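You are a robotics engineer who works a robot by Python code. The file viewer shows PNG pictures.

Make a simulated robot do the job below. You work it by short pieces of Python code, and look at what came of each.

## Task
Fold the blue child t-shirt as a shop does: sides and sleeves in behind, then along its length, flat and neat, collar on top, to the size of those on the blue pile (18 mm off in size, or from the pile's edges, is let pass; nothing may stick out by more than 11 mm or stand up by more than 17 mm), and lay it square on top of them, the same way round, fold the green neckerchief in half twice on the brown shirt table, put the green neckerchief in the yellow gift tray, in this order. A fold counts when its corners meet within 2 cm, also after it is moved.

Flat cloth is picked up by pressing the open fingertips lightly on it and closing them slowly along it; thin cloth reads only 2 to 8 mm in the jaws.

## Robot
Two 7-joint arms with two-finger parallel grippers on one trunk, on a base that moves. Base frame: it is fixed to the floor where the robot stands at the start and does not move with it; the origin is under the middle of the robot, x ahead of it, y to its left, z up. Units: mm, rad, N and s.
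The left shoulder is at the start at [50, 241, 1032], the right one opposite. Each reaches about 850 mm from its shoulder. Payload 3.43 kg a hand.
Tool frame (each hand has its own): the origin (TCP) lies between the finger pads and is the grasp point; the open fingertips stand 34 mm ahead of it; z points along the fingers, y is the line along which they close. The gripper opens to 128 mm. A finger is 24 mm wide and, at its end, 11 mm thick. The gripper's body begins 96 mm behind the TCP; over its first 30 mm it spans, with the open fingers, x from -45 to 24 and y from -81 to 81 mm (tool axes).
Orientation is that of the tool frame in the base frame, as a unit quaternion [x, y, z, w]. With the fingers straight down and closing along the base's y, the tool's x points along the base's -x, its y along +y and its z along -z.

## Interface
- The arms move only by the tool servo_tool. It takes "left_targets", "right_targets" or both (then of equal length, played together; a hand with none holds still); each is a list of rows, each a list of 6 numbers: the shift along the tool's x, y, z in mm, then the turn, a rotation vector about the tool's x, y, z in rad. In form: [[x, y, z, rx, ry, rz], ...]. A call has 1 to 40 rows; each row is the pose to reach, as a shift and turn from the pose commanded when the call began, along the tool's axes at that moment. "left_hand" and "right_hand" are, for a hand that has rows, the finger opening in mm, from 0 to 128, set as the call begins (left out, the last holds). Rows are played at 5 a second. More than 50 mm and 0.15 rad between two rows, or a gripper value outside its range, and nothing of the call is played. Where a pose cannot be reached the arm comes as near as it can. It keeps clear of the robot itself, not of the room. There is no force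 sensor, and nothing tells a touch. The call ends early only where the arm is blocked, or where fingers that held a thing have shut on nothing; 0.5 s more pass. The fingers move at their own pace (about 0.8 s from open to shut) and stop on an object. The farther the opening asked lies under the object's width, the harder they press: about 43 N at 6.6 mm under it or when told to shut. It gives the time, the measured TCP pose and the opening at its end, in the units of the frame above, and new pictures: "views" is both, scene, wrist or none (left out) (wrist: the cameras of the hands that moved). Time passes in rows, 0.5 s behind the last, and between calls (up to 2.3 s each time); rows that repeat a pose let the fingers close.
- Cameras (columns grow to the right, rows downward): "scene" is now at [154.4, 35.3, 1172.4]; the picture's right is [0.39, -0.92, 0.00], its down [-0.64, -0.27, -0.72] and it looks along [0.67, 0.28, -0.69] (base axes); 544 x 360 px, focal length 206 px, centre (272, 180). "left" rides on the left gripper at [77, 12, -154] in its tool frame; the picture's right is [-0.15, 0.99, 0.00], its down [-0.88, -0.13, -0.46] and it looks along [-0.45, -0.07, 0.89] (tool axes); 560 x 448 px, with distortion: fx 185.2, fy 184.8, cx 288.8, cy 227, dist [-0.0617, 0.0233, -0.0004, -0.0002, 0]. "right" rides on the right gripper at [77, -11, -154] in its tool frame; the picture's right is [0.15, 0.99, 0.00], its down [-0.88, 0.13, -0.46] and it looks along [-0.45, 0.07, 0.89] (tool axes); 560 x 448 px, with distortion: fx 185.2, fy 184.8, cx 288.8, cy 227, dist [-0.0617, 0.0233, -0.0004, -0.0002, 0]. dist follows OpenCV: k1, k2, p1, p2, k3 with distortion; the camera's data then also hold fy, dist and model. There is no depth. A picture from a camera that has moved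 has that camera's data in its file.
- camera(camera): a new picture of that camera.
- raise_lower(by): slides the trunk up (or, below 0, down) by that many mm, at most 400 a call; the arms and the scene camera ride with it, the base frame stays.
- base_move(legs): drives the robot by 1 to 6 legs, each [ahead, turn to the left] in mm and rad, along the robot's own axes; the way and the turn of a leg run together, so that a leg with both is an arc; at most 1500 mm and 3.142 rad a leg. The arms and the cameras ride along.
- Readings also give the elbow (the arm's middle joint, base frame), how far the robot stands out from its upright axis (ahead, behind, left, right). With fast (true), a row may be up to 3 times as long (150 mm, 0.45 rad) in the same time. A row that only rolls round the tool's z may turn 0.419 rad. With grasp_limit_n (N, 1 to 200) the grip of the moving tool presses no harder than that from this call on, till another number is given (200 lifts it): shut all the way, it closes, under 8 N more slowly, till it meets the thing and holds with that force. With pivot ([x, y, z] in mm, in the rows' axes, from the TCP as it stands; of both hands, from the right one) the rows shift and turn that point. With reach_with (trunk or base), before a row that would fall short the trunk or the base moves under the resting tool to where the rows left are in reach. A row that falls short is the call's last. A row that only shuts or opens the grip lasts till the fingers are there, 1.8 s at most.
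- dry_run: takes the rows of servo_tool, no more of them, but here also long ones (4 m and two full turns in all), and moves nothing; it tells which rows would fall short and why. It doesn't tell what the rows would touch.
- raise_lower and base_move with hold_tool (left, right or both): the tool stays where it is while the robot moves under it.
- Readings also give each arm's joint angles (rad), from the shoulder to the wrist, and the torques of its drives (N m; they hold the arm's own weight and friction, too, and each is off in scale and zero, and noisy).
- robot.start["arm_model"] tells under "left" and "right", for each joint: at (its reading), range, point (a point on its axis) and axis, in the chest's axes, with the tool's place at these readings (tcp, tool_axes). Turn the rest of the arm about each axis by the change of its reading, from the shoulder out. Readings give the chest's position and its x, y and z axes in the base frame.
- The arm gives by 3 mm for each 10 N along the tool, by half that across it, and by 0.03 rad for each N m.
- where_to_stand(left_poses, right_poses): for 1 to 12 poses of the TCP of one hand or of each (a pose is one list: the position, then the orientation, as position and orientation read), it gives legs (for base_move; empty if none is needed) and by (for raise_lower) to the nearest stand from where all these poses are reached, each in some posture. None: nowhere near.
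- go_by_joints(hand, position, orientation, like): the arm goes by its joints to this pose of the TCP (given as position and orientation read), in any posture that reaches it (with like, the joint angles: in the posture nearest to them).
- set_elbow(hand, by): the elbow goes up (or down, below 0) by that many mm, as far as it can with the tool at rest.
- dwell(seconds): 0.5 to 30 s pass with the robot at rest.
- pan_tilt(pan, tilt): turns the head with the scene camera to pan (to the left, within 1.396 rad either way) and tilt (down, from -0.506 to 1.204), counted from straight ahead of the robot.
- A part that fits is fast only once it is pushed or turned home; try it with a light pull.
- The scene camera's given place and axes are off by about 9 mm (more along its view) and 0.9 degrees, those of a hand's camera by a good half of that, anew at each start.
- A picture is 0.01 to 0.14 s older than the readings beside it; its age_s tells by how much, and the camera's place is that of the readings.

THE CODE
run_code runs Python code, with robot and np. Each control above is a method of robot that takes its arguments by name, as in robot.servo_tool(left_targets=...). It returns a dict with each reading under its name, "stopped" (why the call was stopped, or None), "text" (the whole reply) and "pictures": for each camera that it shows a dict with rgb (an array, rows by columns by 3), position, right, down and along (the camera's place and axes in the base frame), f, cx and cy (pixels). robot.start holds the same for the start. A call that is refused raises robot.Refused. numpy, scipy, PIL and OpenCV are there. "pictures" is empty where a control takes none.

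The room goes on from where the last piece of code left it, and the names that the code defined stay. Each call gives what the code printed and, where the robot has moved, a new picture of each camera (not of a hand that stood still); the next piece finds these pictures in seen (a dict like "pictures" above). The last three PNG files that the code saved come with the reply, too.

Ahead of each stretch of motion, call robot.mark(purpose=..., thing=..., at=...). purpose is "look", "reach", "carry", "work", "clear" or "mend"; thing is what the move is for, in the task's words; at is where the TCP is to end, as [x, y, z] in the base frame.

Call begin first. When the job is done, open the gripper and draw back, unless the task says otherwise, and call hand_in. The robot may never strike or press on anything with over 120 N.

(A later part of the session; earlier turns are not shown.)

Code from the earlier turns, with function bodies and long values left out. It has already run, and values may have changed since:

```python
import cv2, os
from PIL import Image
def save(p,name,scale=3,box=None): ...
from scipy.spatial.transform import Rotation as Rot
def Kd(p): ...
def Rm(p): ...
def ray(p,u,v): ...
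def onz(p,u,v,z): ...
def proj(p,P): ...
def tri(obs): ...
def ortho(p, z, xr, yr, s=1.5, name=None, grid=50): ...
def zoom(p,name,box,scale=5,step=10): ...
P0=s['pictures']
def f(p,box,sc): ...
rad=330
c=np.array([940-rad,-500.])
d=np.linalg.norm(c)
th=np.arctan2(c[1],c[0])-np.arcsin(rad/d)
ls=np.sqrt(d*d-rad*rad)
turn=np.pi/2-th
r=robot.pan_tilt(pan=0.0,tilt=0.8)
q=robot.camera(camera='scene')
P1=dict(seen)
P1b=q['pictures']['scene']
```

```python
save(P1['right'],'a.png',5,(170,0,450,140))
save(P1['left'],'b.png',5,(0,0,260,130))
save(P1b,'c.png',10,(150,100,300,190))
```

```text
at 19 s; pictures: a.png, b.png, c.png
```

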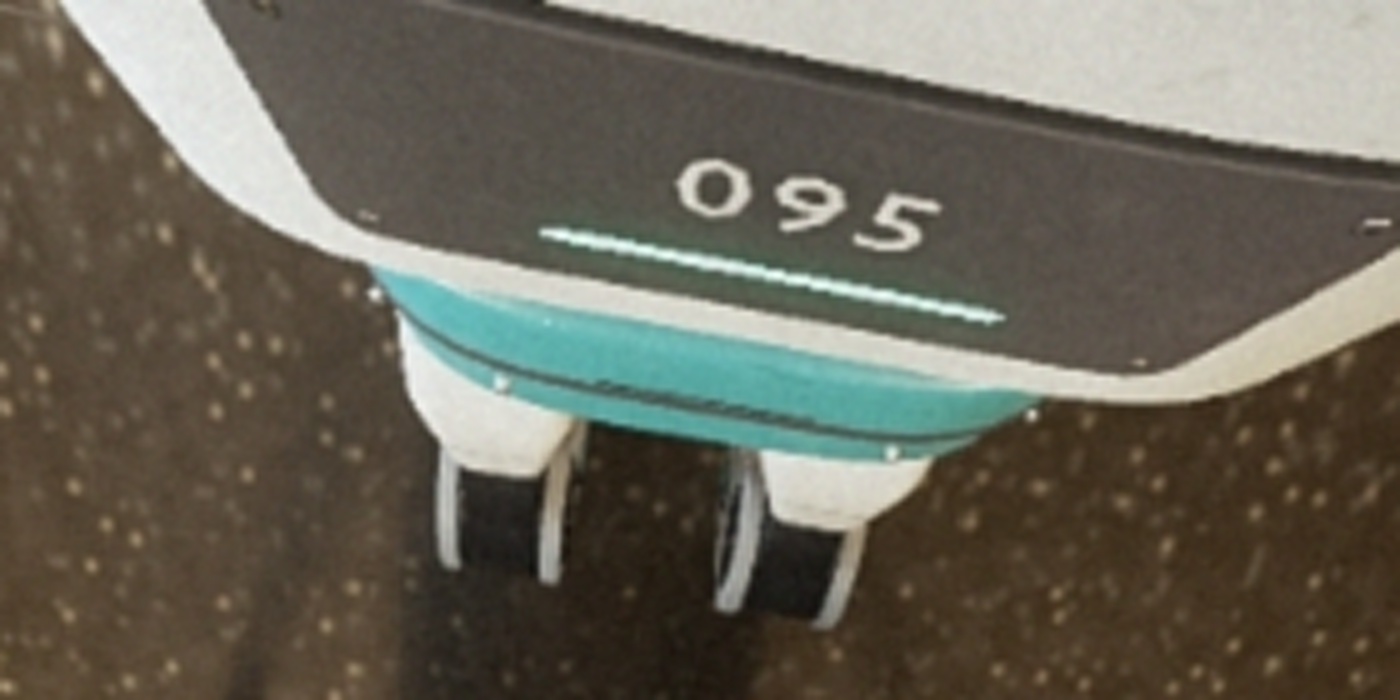

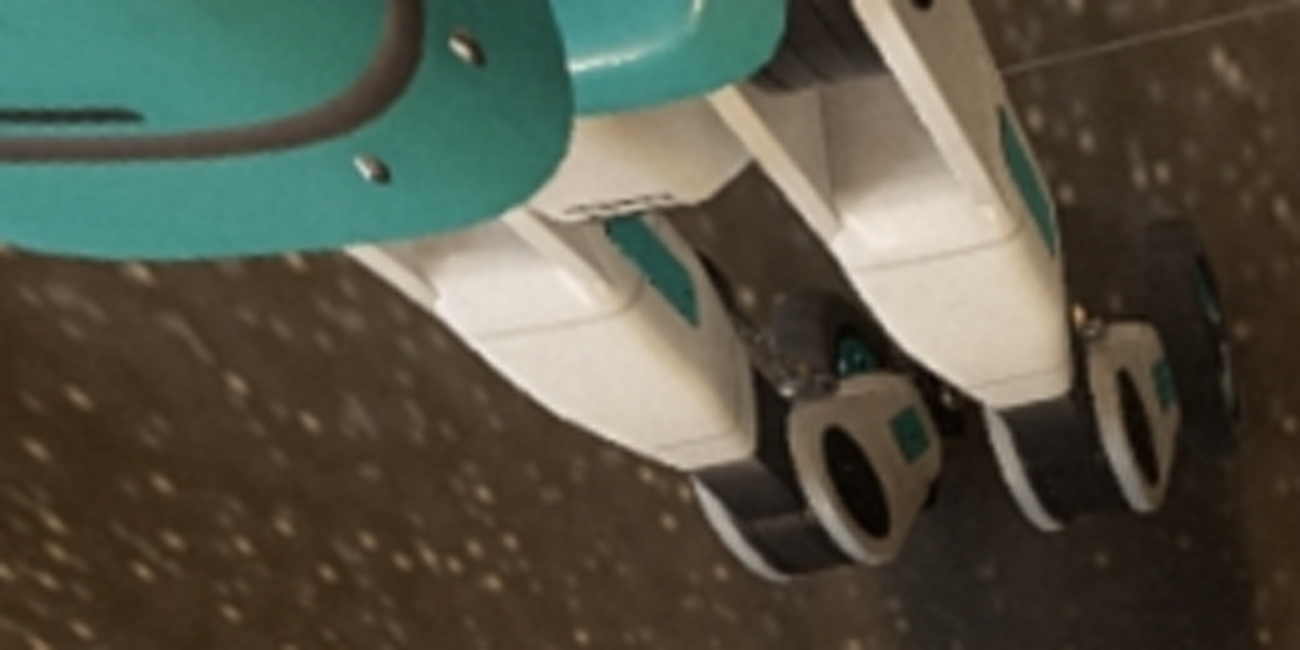

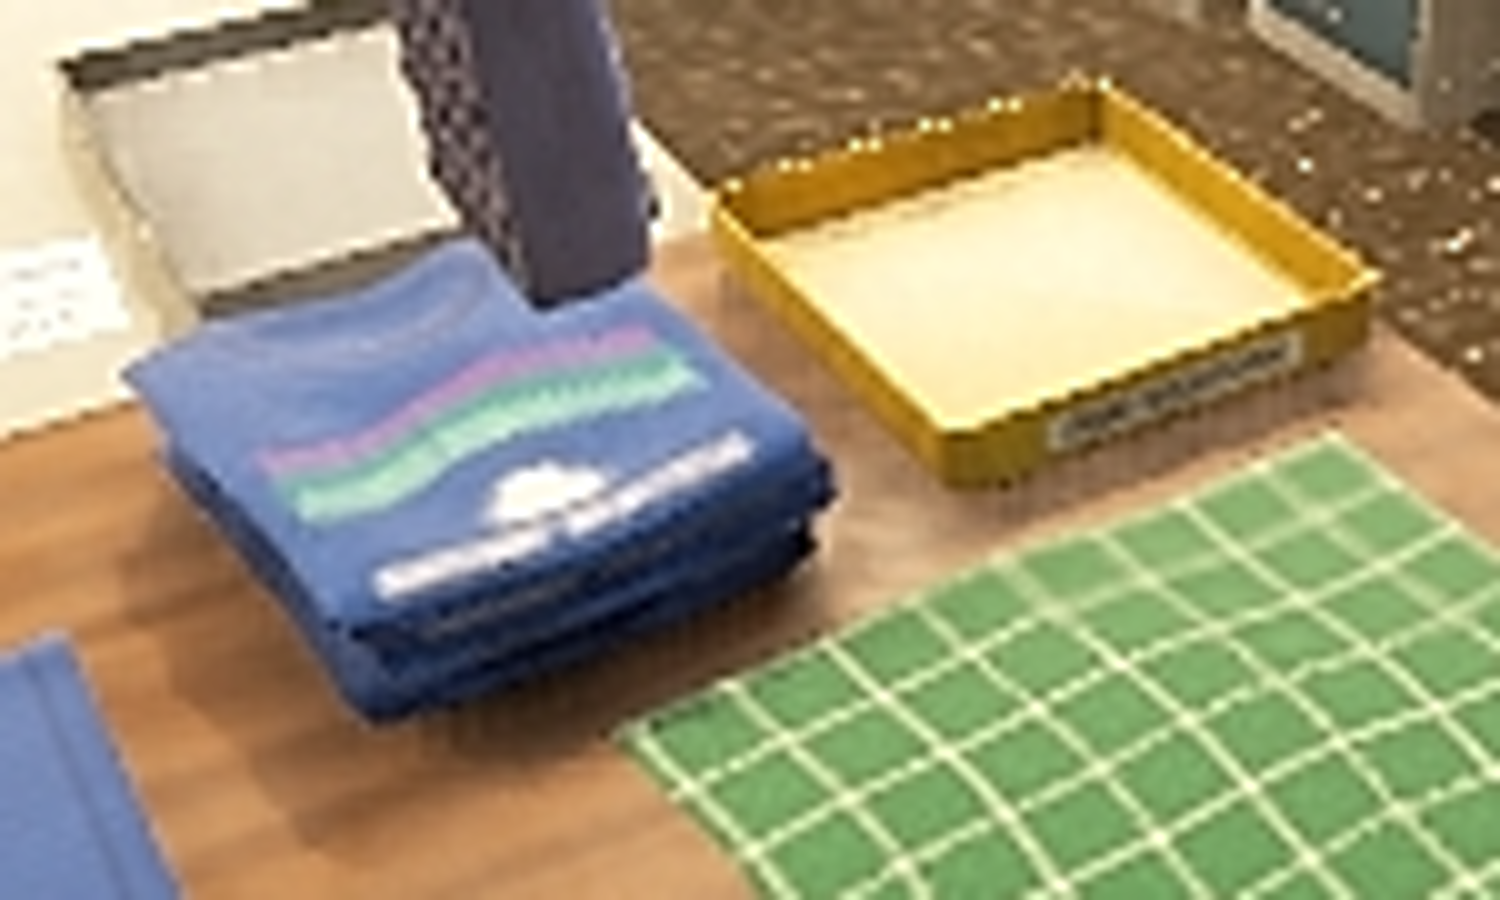

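```python
Rr=f(P1['right'],(170,0),5);Ll=f(P1['left'],(0,0),5)
for o in ([Rr(892,453),Ll(372,170)],[Rr(1032,413),Ll(465,48)],[Rr(822,628),Ll(1145,510)],[Rr(815,425),Ll(142,117)]):
    X,e=tri(o);print((X-[935.2,-502.8,0]).round(),e)
A=f(P0['scene'],(240,50),9);B=f(P1b,(150,100),10)
pp={'cloud':[A(553,268),B(548,492)],'textN':[A(568,303),B(378,585)],'textF':[A(634,220),B(752,442)],'pinkN':[A(392,275),B(255,462)],'greenN':[A(480,288),B(308,522)],'cornerTL':[A(158,268),B(122,372)],'botN':[A(540,438),B(375,724)],'kerNL':[A(678,408),B(615,738)],'hemL':[A(272,458),B(60,630)],'trayFar':[A(395,90),B(1100,75)]}
for k,o in pp.items(): 
    X,e=tri(o);print(k,X.round(1),e)
ortho(P1b,806,(400,1550),(-200,600),1.2,'a.png')
ortho(P1b,870,(950,1300),(200,550),3,'b.png',25)
ortho(P1['left'],806,(400,1550),(-200,600),1.2,'c.png')
```

```text
[-75. 138. 962.] [array([-2.2,  4.4]), array([-4.8, -8.3])]
[-125.  118.  963.] [array([-2.8,  4.7]), array([-5.2, -9.9])]
[-172.  170.  438.] [array([-1.1,  2.4]), array([-0.2, -2.9])]
[-39. 138. 985.] [array([-1.9,  4.2]), array([-6.5, -8.9])]
cloud [1128.6  299.8  852.9] [array([-0.1, -0.2]), array([0.1, 0.3])]
textN [1058.5  271.3  860.4] [array([0., 0.]), array([-0. , -0.1])]
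textF [1201.4  278.2  858.6] [array([-0.1, -0.3]), array([0.1, 0.4])]
pinkN [1042.6  355.3  868. ] [array([-0.1, -0.1]), array([0. , 0.2])]
greenN [1048.3  312.5  865.4] [array([-0. , -0.1]), array([0. , 0.1])]
cornerTL [1018.   466.4  860.7] [array([0.3, 0.8]), array([-0.3, -0.9])]
botN [1041.6  274.4  801.9] [array([-0., -0.]), array([0., 0.])]
kerNL [1111.4  222.3  799.1] [array([0., 0.]), array([-0., -0.])]
hemL [959.2 383.2 807.6] [array([-0.2, -0.3]), array([0.1, 0.4])]
trayFar [1502.4  523.6  830.1] [array([-0.1, -0.2]), array([0. , 0.2])]
at 19 s; pictures: a.png, b.png, c.png
```

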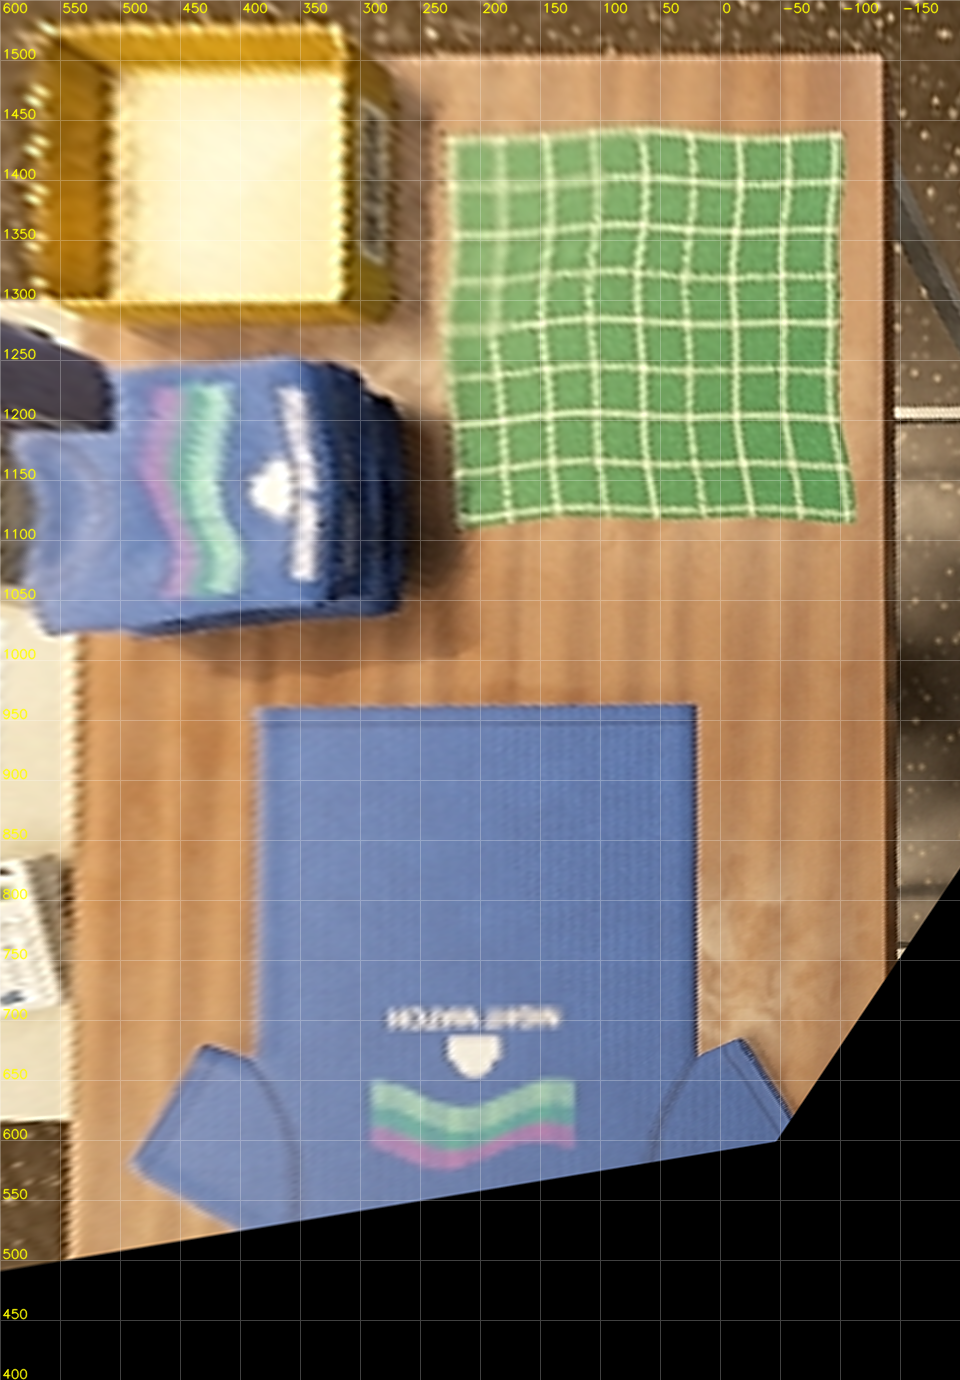

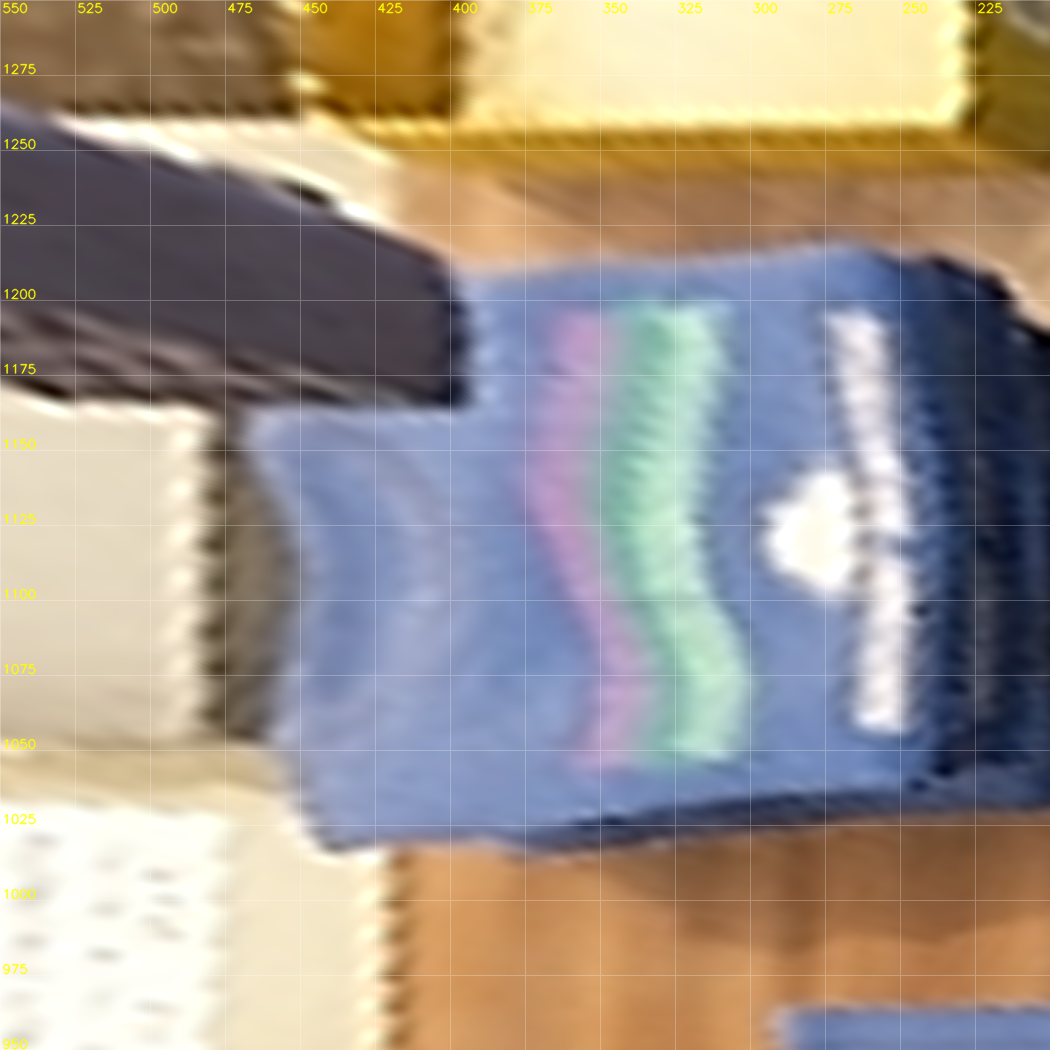

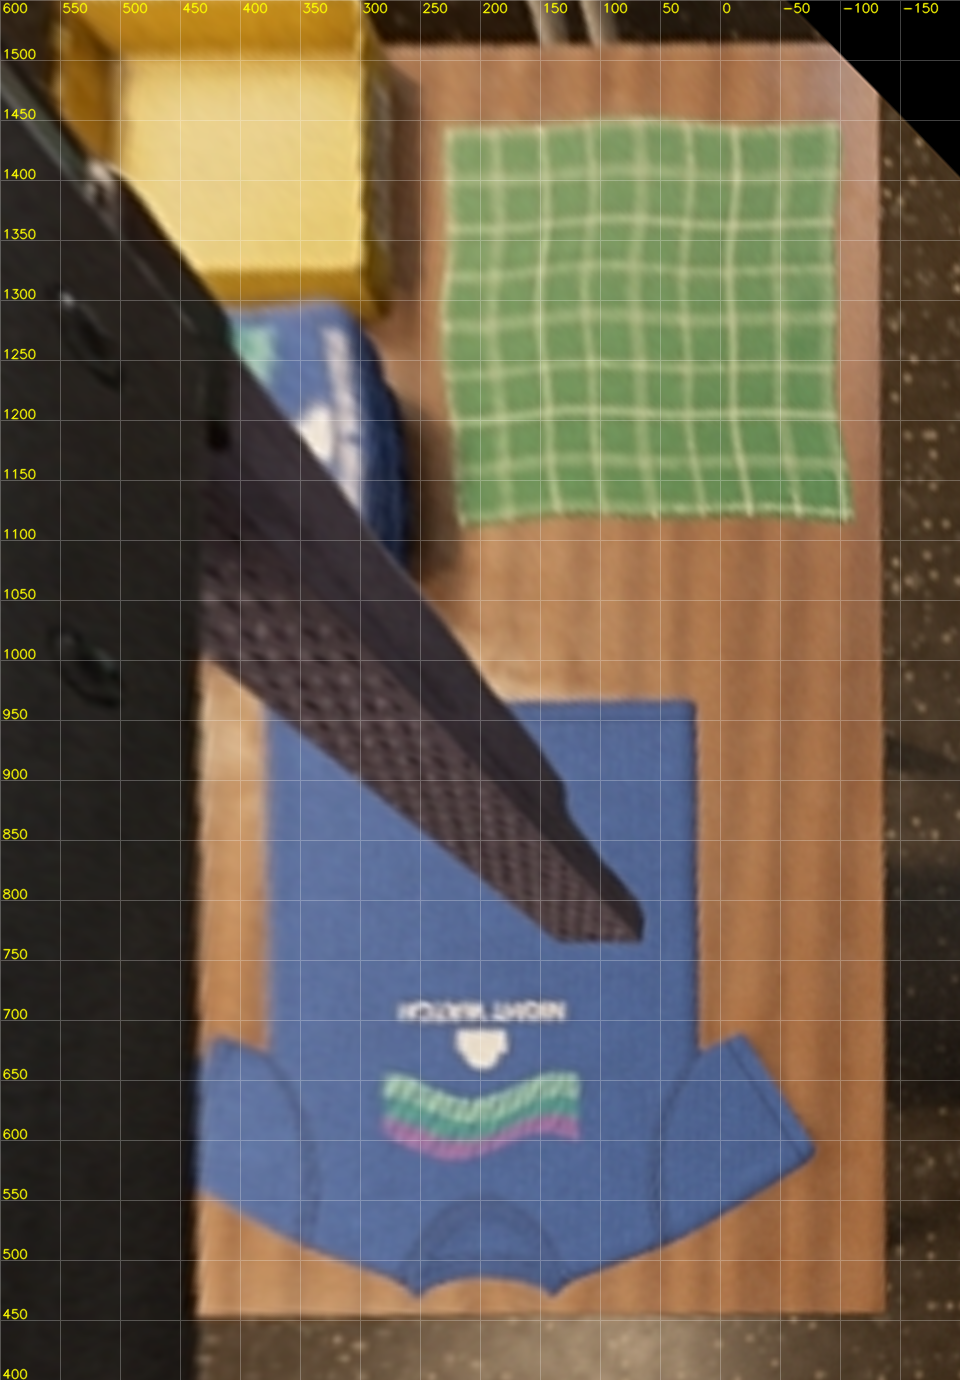

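```python
robot.mark(purpose="reach",thing="blue child t-shirt",at=[541,120,1232])
r=robot.base_move(legs=[[195,0.012]])
print(r['text'],r['stopped'])
AM=robot.start['arm_model']
def fk(side,q):
    m=AM[side];T=np.eye(4);pts=[];axs=[]
    for i in range(7):
        a=np.array(m['axis'][i]);a=a/np.linalg.norm(a);p=np.array(m['point'][i])
        pts.append(T[:3,:3]@p+T[:3,3]);axs.append(T[:3,:3]@a)
        Rj=Rot.from_rotvec(a*(q[i]-m['at'][i])).as_matrix();Tj=np.eye(4);Tj[:3,:3]=Rj;Tj[:3,3]=p-Rj@p
        T=T@Tj
    return T[:3,:3]@np.array(m['tcp'])+T[:3,3],T[:3,:3]@np.array(m['tool_axes']).T,np.array(pts),np.array(axs)
ST={};CMD={}
def upd(r,sync=()):
    ST.update({k:v for k,v in r.items() if k not in('pictures',)})
    for sd in sync: CMD[sd]=meas(sd)
def meas(sd): return np.array(ST[sd+'_position'],float),Rot.from_quat(ST[sd+'_orientation']).as_matrix()
upd(r,('left','right'))
C=np.array(ST['chest axes']).T;cp=np.array(ST['chest position'])
for sd in('left','right'):
    p,Rr_,_,_=fk(sd,ST[sd+'_joint angles']);print(C@p+cp,meas(sd)[0])
```

```text
t: 20.5
left_position: [536.3, 113.7, 1232.1]
left_orientation: [-0.707, 0.708, 0.0, 0.0]
left_finger_gap: 127.9
left_joint angles: [-0.337, 2.372, 0.6, 1.306, 2.283, -1.847, 0.22]
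left_joint torques: [12.1, 4.32, 3.2, -2.92, 0.08, 0.01, -0.01]
left_elbow: [489.0, -168.0, 1374.0]
right_position: [952.8, -5.7, 1250.9]
right_orientation: [-0.706, 0.708, 0.0, -0.001]
right_finger_gap: 127.9
right_joint angles: [2.62, 0.23, -1.756, 1.515, -0.56, 1.719, -1.876]
right_joint torques: [7.06, 2.71, 4.24, -4.83, 0.05, 0.05, -0.01]
right_elbow: [1230.0, -105.0, 1426.0]
trunk travel left (down, up): [-333.0, 68.0]
robot x, y, heading: [935.1, -310.1, 1.565]
stands out: [470.0, 280.0, 520.0, 350.0]
chest position: [937.1, -310.3, 1161.8]
chest axes: [[0.0023, 1.0, -0.0004], [-1.0, 0.0023, 0.0], [0.0, 0.0004, 1.0]]
head pan, tilt: [-0.578, 0.773] None
[ 536.57143996  113.83598478 1231.9190631 ] [ 536.3  113.7 1232.1]
[ 952.81069763   -5.84030566 1251.00256378] [ 952.8   -5.7 1250.9]
at 20 s; pictures: scene, right, left
```

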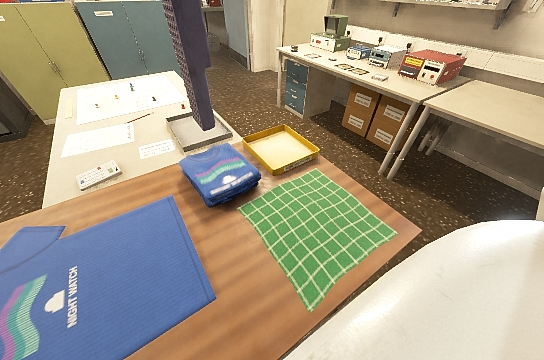

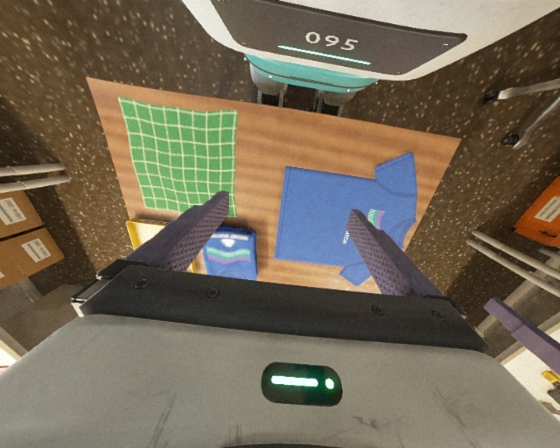

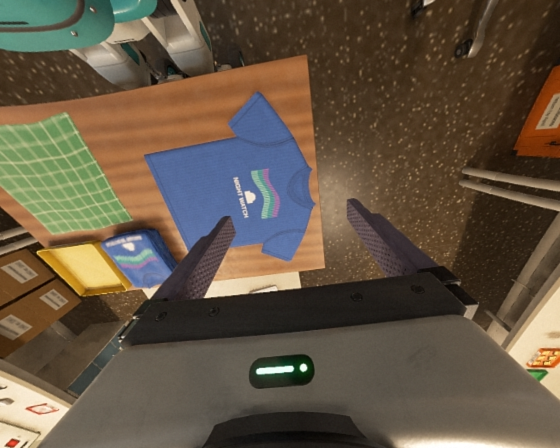

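```python
P2=dict(seen)
from scipy.optimize import least_squares
pics=[('scene',P0['scene']),('left',P0['left']),('right',P0['right']),('scene',P1b),('left',P1['left']),('right',P1['right']),('scene',P2['scene']),('left',P2['left']),('right',P2['right'])]
CAL={k:np.zeros(6) for k in('scene','left','right')}
def cal(p,k,c=None):
    c=CAL[k] if c is None else c
    R_=Rm(p);R2=Rot.from_rotvec(c[:3]).as_matrix()@R_
    q=dict(p);q['right'],q['down'],q['along']=R2;q['position']=np.array(p['position'])+R_.T@c[3:]
    return q
def patch(p,x,y,h,z=806,s=1.):
    return ortho(p,z,(x-h,x+h),(y-h,y+h),s,grid=0)
ref=P2['left'];refs={'L':P2['left'],'R':P2['right']}
feat=[('L',457,-135),('L',452,530),('L',588,-79),('L',585,475),('L',688,-20),('L',683,417),('L',470,140),('L',470,254),('L',965,22),('L',965,378),('L',675,198),('L',632,120),('L',632,280),('L',710,135),('L',710,262),('R',1512,-133),('R',1117,-108),('R',1445,-98),('R',1440,228),('R',1117,218)]
for x in(1165,1245,1325,1402):
    for y in(-55,25,105): feat.append(('R',x,y))
def match(feat,pics,refs,h=26,sr=14,z=806):
    obs=[]
    for j,(rk,x,y) in enumerate(feat):
        t=patch(cal(refs[rk],{'L':'left','R':'right','S':'scene'}[rk]),x,y,h,z).astype(np.float32);t=cv2.GaussianBlur(t,(0,0),1.2);t-=t.mean((0,1))
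        for i,(k,p) in enumerate(pics):
            pc=cal(p,k);uv=proj(pc,[x,y,z]);H,W=p['rgb'].shape[:2]
            if not(8<uv[0]<W-8 and 8<uv[1]<H-8):continue
            im=patch(pc,x,y,h+sr,z).astype(np.float32);im=cv2.GaussianBlur(im,(0,0),1.2)
            m=cv2.matchTemplate(im,t,cv2.TM_CCOEFF_NORMED);a,b=np.unravel_index(m.argmax(),m.shape)
            if m.max()<0.8 or min(a,b)==0 or max(a,b)==2*sr:continue
            da=.5*(m[a-1,b]-m[a+1,b])/(m[a-1,b]-2*m[a,b]+m[a+1,b]);db=.5*(m[a,b-1]-m[a,b+1])/(m[a,b-1]-2*m[a,b]+m[a,b+1])
            obs.append((i,j,proj(pc,[x-(a+da-sr),y-(b+db-sr),z])))
    return obs
def BA(feat,pics,obs):
    n=len(feat);ks=['scene','left','right'];npic=len(pics)
    sig=np.r_[[.011]*3,5,5,8,[.006]*3,3,3,4,[.006]*3,3,3,4]
    def res(v):
        cs={k:v[6*i:6*i+6] for i,k in enumerate(ks)};X=v[19:19+3*n].reshape(n,3);e=v[19+3*n:].reshape(npic,6)
        pc=[cal(p,k,cs[k]+e[i]) for i,(k,p) in enumerate(pics)]
        out=[]
        for i in range(npic):
            js=[o[1] for o in obs if o[0]==i]
            if js: out.append(((proj(pc[i],X[js])-np.array([o[2] for o in obs if o[0]==i]))/.35).ravel())
        return np.r_[np.concatenate(out),v[:18]/sig,(X[:,2]-v[18])/2.,((X[:,:2]-[[a[1],a[2]] for a in feat])/50).ravel(),(e/np.r_[[.0015]*3,.8,.8,.8]).ravel()]
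    v0=np.r_[np.concatenate([CAL[k] for k in ks]),806,np.array([[a[1],a[2],806] for a in feat]).ravel(),np.zeros(6*npic)]
    o=least_squares(res,v0,loss='soft_l1',x_scale='jac',max_nfev=40)
    for i,k in enumerate(ks):CAL[k]=o.x[6*i:6*i+6]
    cov=np.linalg.pinv(o.jac.T@o.jac)
    print('z',o.x[18],np.sqrt(cov[18,18]),'rms px',np.sqrt(np.mean(o.fun[:2*len(obs)]**2))*.35,len(obs))
    return o.x[19:19+3*n].reshape(n,3)
for it in range(2):
    obs=match(feat,pics,refs);X=BA(feat,pics,obs)
np.set_printoptions(suppress=True,precision=4,linewidth=150)
print(CAL);print(X.round(1))
```

```text
z 801.1875706457225 4.187222167126798 rms px 0.1231481813165691 144
z 801.0343247213576 4.170288423193947 rms px 0.11258617496847002 171
{'scene': array([ 0.002 , -0.0087,  0.0074, -0.0786,  1.2943, -3.3257]), 'left': array([-0.0019, -0.0052, -0.0024, -0.3836, -3.1433, -6.8088]), 'right': array([ 0.0058,  0.0075,  0.0005, -0.5382,  2.0012,  4.4292])}
[[ 456.3 -136.8  798.9]
 [ 450.3  539.1  797. ]
 [ 589.   -79.1  802.8]
 [ 585.2  479.5  800.5]
 [ 689.1  -20.1  802.1]
 [ 684.   420.4  801.2]
 [ 470.4  141.   800.4]
 [ 470.9  256.6  800.5]
 [ 967.    21.9  802.3]
 [ 968.5  381.1  801. ]
 [ 676.   199.6  802. ]
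 [ 632.8  120.7  801.9]
 [ 633.   282.1  802. ]
 [ 711.3  136.2  802. ]
 [ 711.3  263.9  801.9]
 [1516.9 -132.7  801. ]
 [1118.4 -107.6  800.6]
 [1448.8  -97.5  801.6]
 [1444.6  230.7  800.3]
 [1118.3  220.9  800.5]
 [1166.7  -54.2  800.7]
 [1166.6   26.2  801. ]
 [1166.8  107.2  801. ]
 [1247.6  -53.9  800.1]
 [1247.2   26.4  800.7]
 [1247.6  107.9  800.1]
 [1327.9  -54.3  801.2]
 [1327.6   26.   801.8]
 [1328.2  107.7  800.9]
 [1405.8  -54.1  800.8]
 [1405.5   26.4  801.3]
 [1405.7  107.8  800.9]]
at 20 s; pictures: none, as the robot has not moved
```

```python
ZT=800
ims=[ortho(cal(p,k),853,(975,1275),(215,535),2.2,grid=25) for k,p in [('scene',P2['scene']),('right',P2['right']),('left',P2['left']),('scene',P0['scene'])]]
Image.fromarray(np.vstack([np.hstack(ims[:2]),np.hstack(ims[2:])])).save('a.png')
ortho(cal(P2['left'],'left'),802,(430,1020),(-150,550),2,'b.png',50)
save(P2['scene'],'c.png',11,(170,120,300,220))
```

```text
at 20 s; pictures: a.png, b.png, c.png
```

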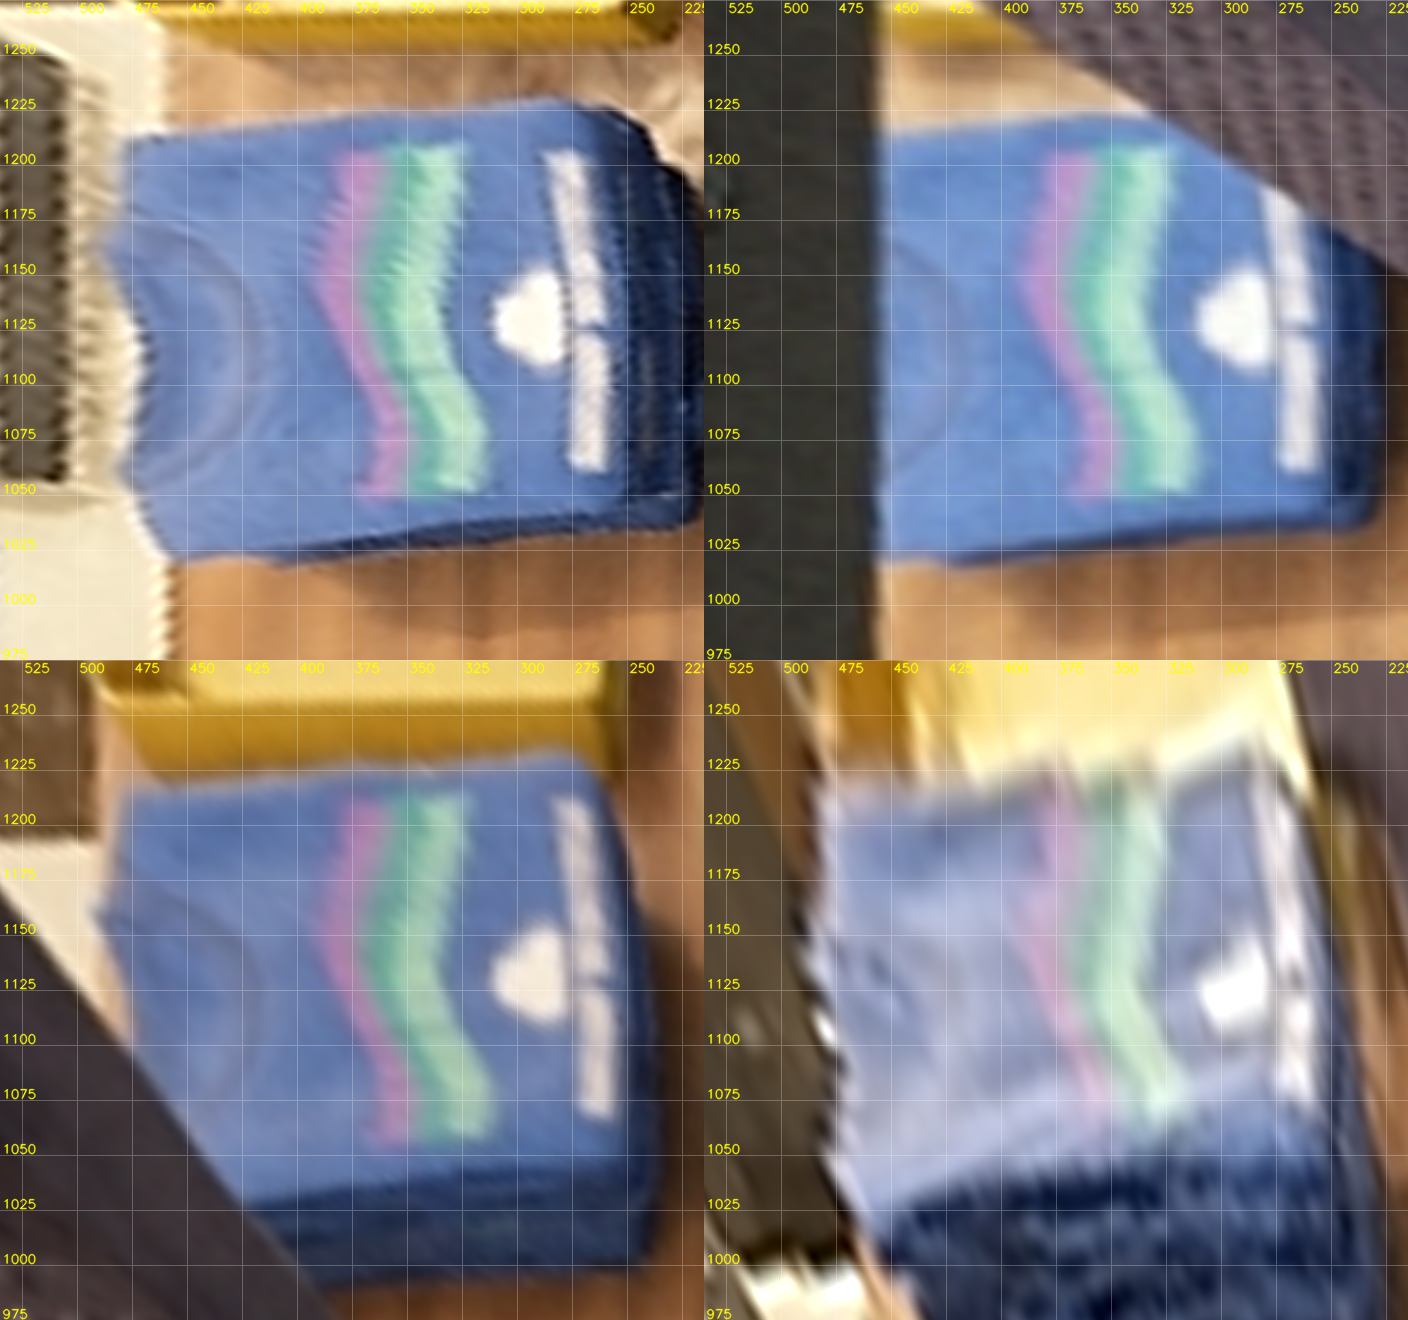

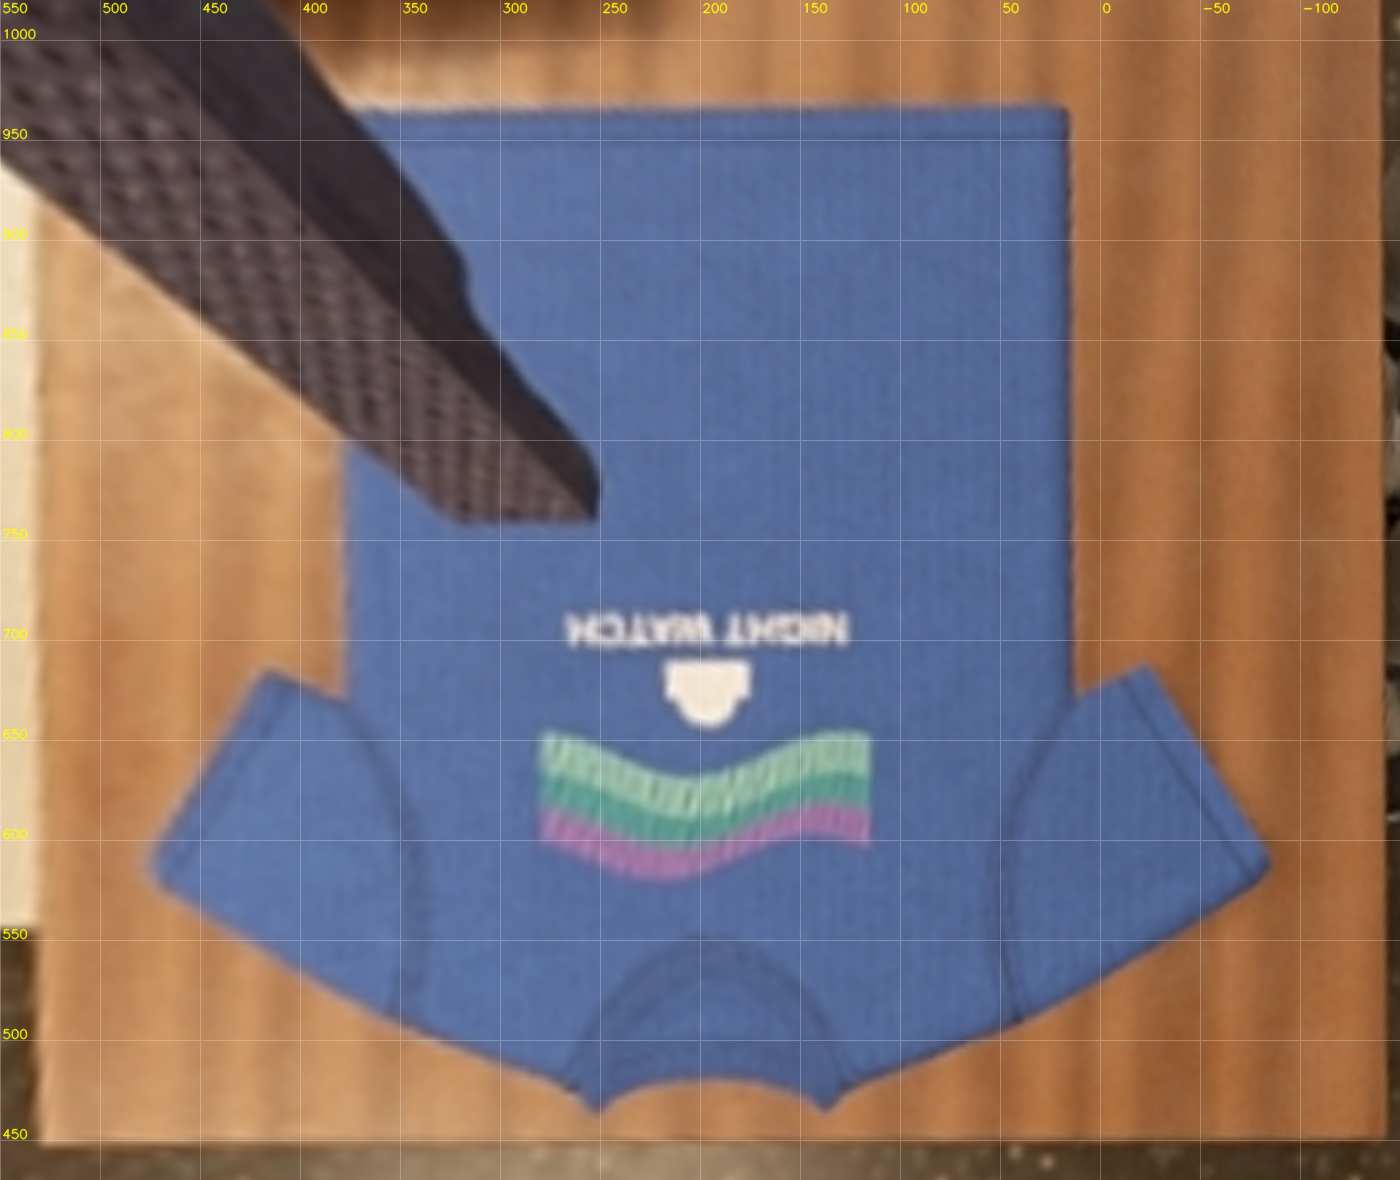

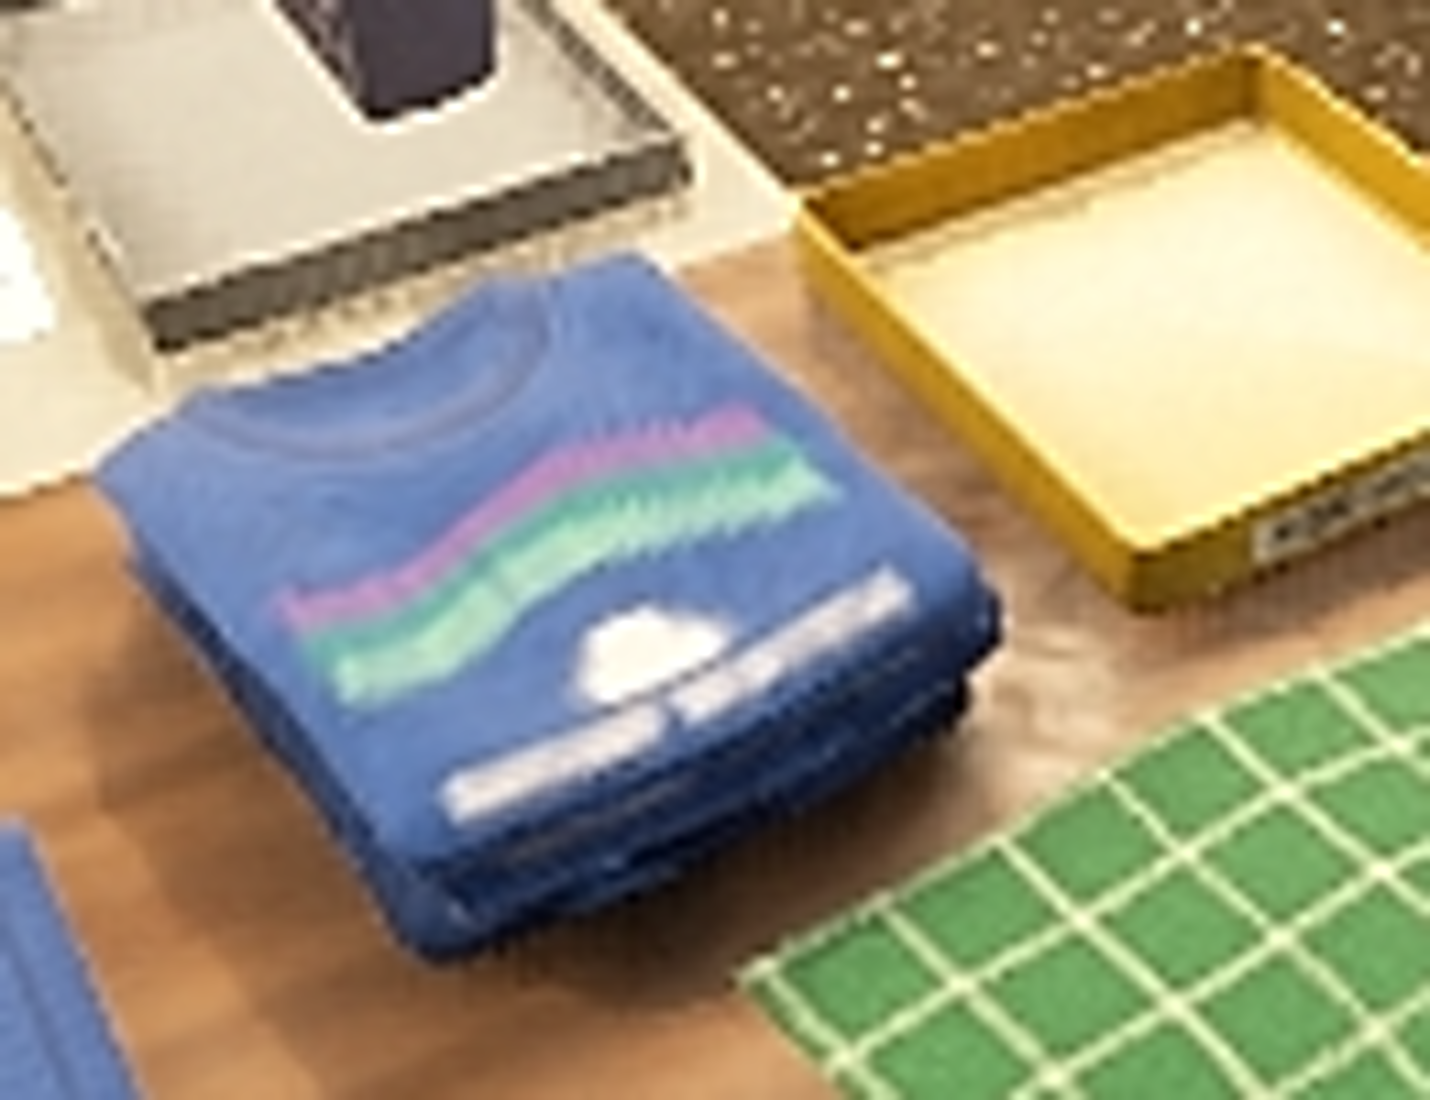

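```python
from scipy.spatial.transform import Slerp
def ori(psi,ty=0,tx=0):
    # psi: heading of tool x (deg); ty: fingers point toward +y (deg); tx: fingers point toward +x
    a=np.radians(psi);R0=np.array([[np.cos(a),np.sin(a),0],[np.sin(a),-np.cos(a),0],[0,0,-1]]).T
    return Rot.from_rotvec(np.radians([ty,-tx,0])).as_matrix()@R0
def pose(x,y,h,psi,ty=0,tx=0):
    R_=ori(psi,ty,tx);return np.array([x,y,ZT+h])-34*R_[:,2],R_
def rows(sd,ps):
    p0,R0=CMD[sd]
    return [[float(v) for v in np.r_[R0.T@(p-p0),Rot.from_matrix(R0.T@R_).as_rotvec()]] for p,R_ in ps]
def dry(L=None,R=None):
    kw={}
    if L: kw['left_targets']=rows('left',L)
    if R: kw['right_targets']=rows('right',R)
    try: print(robot.dry_run(**kw)['text'])
    except robot.Refused as e: print('refused',e)
def tips(sd):
    p,R_=meas(sd);return p+34*R_[:,2]-[0,0,ZT]
L=[pose(508,297,80,180),pose(508,297,0,180),pose(570,320,390,180,30),pose(638,-20,5,180,15)]
R=[pose(951,298,80,0,0,-5),pose(951,298,0,0,0,-5),pose(1013,320,390,0,30),pose(1081,-20,5,0,10)]
dry(L,R)
print('op3')
L=[pose(800,200,200,180),pose(1080,140,0,90),pose(850,140,230,90),pose(625,140,20,90)]
R=[pose(1000,0,200,-90),pose(1080,-10,0,-90),pose(850,-10,230,-90),pose(625,-10,20,-90)]
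dry(L,R)
print('op4')
L=[pose(830,140,50,90),pose(900,200,300,135,0),pose(1045,480,300,180,55),pose(1055,270,70,180,40)]
R=[pose(830,-10,50,-90),pose(1006,94,300,-45,0),pose(1195,480,300,0,55),pose(1205,270,70,0,40)]
dry(L,R)
```

```text
left hand would fall short: row 1, 2, 3, 4 (row 1: joint 1, 2 at its end (1 is at the shoulder); short by 31.0 mm and 0.122 rad; the last pose is in reach with the trunk moved by 50.0 mm; with reach_with the robot looks for a place from which the rows are in reach)
right hand would fall short: row 1, 2, 3, 4 (row 1: joint 7 at its end (1 is at the shoulder); short by 162.0 mm and 0.576 rad; another posture of the arm reaches the last pose; with reach_with the robot looks for a place from which the rows are in reach)
op3
left hand would fall short: row 1, 2, 3, 4 (row 1: joint 1, 2 at its end (1 is at the shoulder); short by 42.0 mm and 0.192 rad; another posture of the arm reaches the last pose; with reach_with the robot looks for a place from which the rows are in reach)
right hand would fall short: row 4 (row 4: the arm would meet the robot's body; short by 198.0 mm and 0.0 rad; no clear posture reaches the last pose from here; with reach_with the robot looks for a place from which the rows are in reach)
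op4
left hand would fall short: row 1, 2, 3, 4 (row 1: joint 1, 2 at its end (1 is at the shoulder); short by 64.0 mm and 0.419 rad; another posture of the arm reaches the last pose; with reach_with the robot looks for a place from which the rows are in reach)
right hand would fall short: row 3, 4 (row 3: joint 7 at its end (1 is at the shoulder); short by 290.0 mm and 0.89 rad; another posture of the arm reaches the last pose; with reach_with the robot looks for a place from which the rows are in reach)
at 20 s; pictures: scene
```

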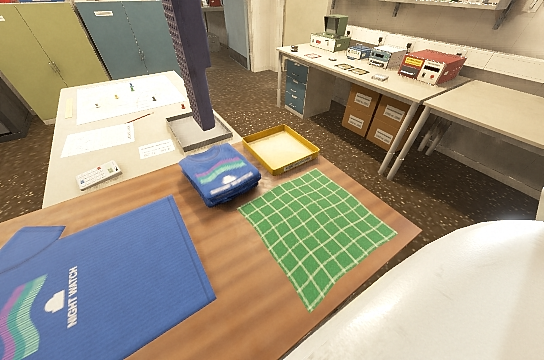

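```python
def tochest(p,R_,base=None):
    if base is None: C=np.array(ST['chest axes']).T;cp=np.array(ST['chest position'])
    else:
        C=Rot.from_euler('z',base[2],degrees=True).as_matrix();cp=np.array([base[0],base[1],base[3]])
    return C.T@(p-cp),C.T@R_
def ik(sd,ps,q0,base=None,w=.02):
    p,R_=tochest(*ps,base);rg=np.array(AM[sd]['range']);mid=rg.mean(1);hw=(rg[:,1]-rg[:,0])/2
    def res(q):
        a,b,_,_=fk(sd,q)
        return np.r_[(a-p)/2,Rot.from_matrix(b@R_.T).as_rotvec()*150,w*10*((q-mid)/hw)**3,w*(q-q0)]
    o=least_squares(res,np.clip(q0,rg[:,0]+1e-3,rg[:,1]-1e-3),bounds=(rg[:,0],rg[:,1]))
    return o.x,np.linalg.norm(o.fun[:6])*2,fk(sd,o.x)[2][3]
rng=np.random.default_rng(0)
for sd,ps in(('left',pose(508,297,90,180)),('right',pose(951,298,90,0,0,-6))):
    sols=[]
    for i in range(25):
        rg=np.array(AM[sd]['range']);q,e,el=ik(sd,ps,rng.uniform(rg[:,0],rg[:,1]))
        if e<2 and not any(np.abs(q-s_).max()<.5 for s_ in sols): sols.append(q);print(sd,q.round(2),round(e,1),el.round())
```

```text
left [ 1.62  0.66 -1.73  0.69 -1.45  1.52  1.59] 0.0 [306. 416.  10.]
left [ 1.59 -0.01  1.64  0.69 -1.64 -1.54 -2.25] 0.0 [360. 258.   5.]
left [ 1.54  0.67 -1.5   0.69  1.51 -1.59 -1.55] 0.0 [306. 417.  -6.]
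left [ 1.62 -0.01  1.73  0.69  1.41  1.51  0.9 ] 0.0 [360. 259.  13.]
right [ 1.58 -0.04 -1.62  0.62 -1.45  1.49  2.22] 0.0 [ 359. -209.    2.]
right [ 1.54 -0.04 -1.5   0.62  1.57 -1.53 -0.92] 0.0 [ 359. -208.   -8.]
at 20 s; pictures: none, as the robot has not moved
```

```python
ps=pose(508,290,130,180)
q,e,el=ik('left',ps,np.array([1.8,0.6,-2.1,0.69,2.0,-1.7,-1.55]),w=.05);print(q.round(2),e,el.round())
robot.mark(purpose="reach",thing="blue child t-shirt",at=[508,297,834])
try:
    r=robot.go_by_joints(hand='left',position=[float(v) for v in ps[0]],orientation=[float(v) for v in Rot.from_matrix(ps[1]).as_quat()],like=[float(v) for v in q])
    print(r['text'],r['stopped']);upd(r,('left','right'))
except robot.Refused as e: print(e)
L=[pose(508,297,80,180),pose(508,297,0,180),pose(560,320,385,180,30),pose(623,-40,5,180,10)]
R=[pose(951,298,80,180,0,-5),pose(951,298,0,180,0,-5),pose(1003,320,385,180,30),pose(1066,-40,5,180,5)]
dry(L,R)
```

```text
[ 1.66  0.7  -1.62  0.75  1.61 -1.63 -1.52] 0.0024241549305242974 [299. 425.  21.]
t: 25.1
left_position: [507.4, 290.4, 964.0]
left_orientation: [-0.001, 1.0, 0.002, 0.0]
left_finger_gap: 127.9
left_joint angles: [1.621, 0.702, -1.527, 0.752, 1.541, -1.649, -1.517]
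left_joint torques: [20.68, -0.77, 3.23, 0.16, 0.06, 0.07, 0.11]
left_elbow: [512.0, -10.1, 1176.0]
right_position: [952.8, -5.7, 1251.1]
right_orientation: [-0.706, 0.708, 0.001, -0.001]
right_finger_gap: 127.9
right_joint angles: [2.62, 0.23, -1.758, 1.517, -0.56, 1.717, -1.876]
right_joint torques: [6.77, 2.56, 4.19, -4.81, 0.04, 0.04, 0.02]
right_elbow: [1230.0, -105.0, 1426.0]
trunk travel left (down, up): [-333.0, 68.0]
robot x, y, heading: [935.1, -309.6, 1.565]
stands out: [680.0, 280.0, 530.0, 350.0]
chest position: [937.0, -310.2, 1162.5]
chest axes: [[0.0022, 1.0, 0.0001], [-1.0, 0.0022, -0.0001], [-0.0001, -0.0001, 1.0]]
head pan, tilt: [-0.578, 0.773] None
left hand would fall short: row 4 (row 4: joint 4 at its end (1 is at the shoulder); short by 60.0 mm and 0.035 rad; the last pose is in reach with the trunk moved by 50.0 mm; with reach_with the robot looks for a place from which the rows are in reach)
at 25 s; pictures: scene, left
```

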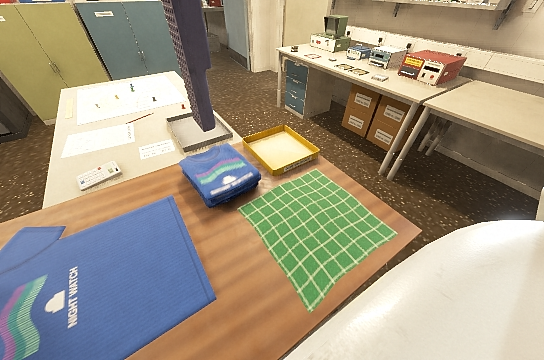

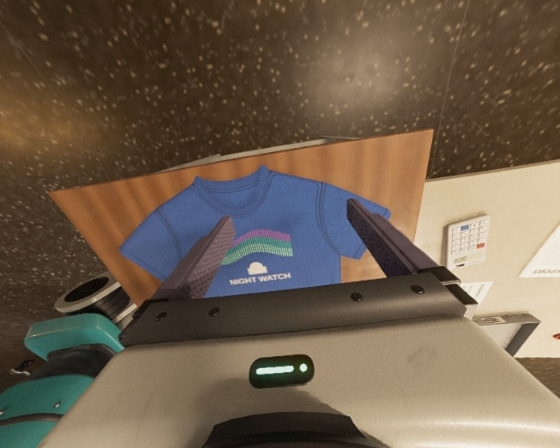

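```python
def path(ways,step=40,rstep=.12,ease=True,n=None):
    # ways: dict side-> list of poses (equal count); returns equal-length lists
    W={sd:[CMD[sd]]+list(w) for sd,w in ways.items()};m=len(next(iter(W.values())))
    seg=[]
    for i in range(m-1):
        seg.append(max(1e-3,max(max(np.linalg.norm(w[i+1][0]-w[i][0])/step,Rot.from_matrix(w[i][1].T@w[i+1][1]).magnitude()/rstep) for w in W.values())))
    S_=np.r_[0,np.cumsum(seg)];tot=S_[-1]
    if ease:
        N=n or max(1,int(np.ceil(tot+1.2)));v=np.ones(N)
        if N>=3: v[0]=.55;v[-1]=.4
        if N>=6: v[-2]=.8
        ss=np.cumsum(v)/v.sum()*tot
    else:
        N=n or max(1,int(np.ceil(tot)));ss=np.arange(1,N+1)/N*tot
    ss[-1]=tot;out={}
    for sd,w in W.items():
        P=np.array([a[0] for a in w]);sl=Slerp(S_,Rot.from_matrix([a[1] for a in w]))
        out[sd]=[(np.array([np.interp(s_,S_,P[:,k]) for k in range(3)]),sl(min(s_,tot)).as_matrix()) for s_ in ss]
    return out
def play(tr,lh=None,rh=None,views='none',quiet=False,**kw):
    N=len(next(iter(tr.values())))
    for a in range(0,N,40):
        k=dict(kw)
        for sd,w in tr.items(): k[sd+'_targets']=rows(sd,w[a:a+40])
        if a==0:
            if lh is not None:k['left_hand']=float(lh)
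            if rh is not None:k['right_hand']=float(rh)
        r=robot.servo_tool(views=views if a+40>=N else 'none',**k);upd(r)
        for sd,w in tr.items(): CMD[sd]=w[min(a+39,N-1)]
        bad=r['stopped'] or 'short' in r['text']
        if bad:
            print('STOP',r['stopped'],r['text']);upd(r,tuple(tr));break
    if not quiet:
        for sd in tr: print(sd,'t',r['t'],'tips',tips(sd).round(1),'err',(meas(sd)[0]-CMD[sd][0]).round(1),'rot',round(Rot.from_matrix(meas(sd)[1]@CMD[sd][1].T).magnitude(),3),'gap',r[sd+'_finger_gap'],'q',r[sd+'_joint angles'],'tq',r[sd+'_joint torques'][:4])
    r['bad']=bad
    return r
def go(L=None,R=None,step=40,rstep=.12,ease=True,n=None,**kw):
    w={}
    if L:w['left']=L
    if R:w['right']=R
    return play(path(w,step,rstep,ease,n),**kw)
robot.mark(purpose="reach",thing="blue child t-shirt",at=[951,298,834])
r=go([pose(508,297,45,180)],[pose(951,298,45,180,0,-4)],step=45,rstep=.14,lh=44,rh=44)
r=robot.pan_tilt(pan=0.3,tilt=0.95);print(r['text'][-60:]);upd(r)
```

```text
left t 28.1 tips [508.6 296.8  45. ] err [ 0.7 -0.3  0. ] rot 0.005 gap 43.7 q [1.47, 0.661, -1.52, 0.684, 1.529, -1.499, -1.546] tq [22.28, -0.49, 2.85, -0.33]
right t 28.1 tips [951.2 297.4  44.3] err [ 0.1 -0.5 -0.7] rot 0.003 gap 44.1 q [1.644, -0.14, -2.166, 0.543, -0.942, 1.302, -0.997] tq [14.92, 0.39, 3.07, -3.23]
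.0022, 0.0], [0.0, 0.0, 1.0]]
head pan, tilt: [0.297, 0.948]
at 30 s; pictures: scene, right, left
```

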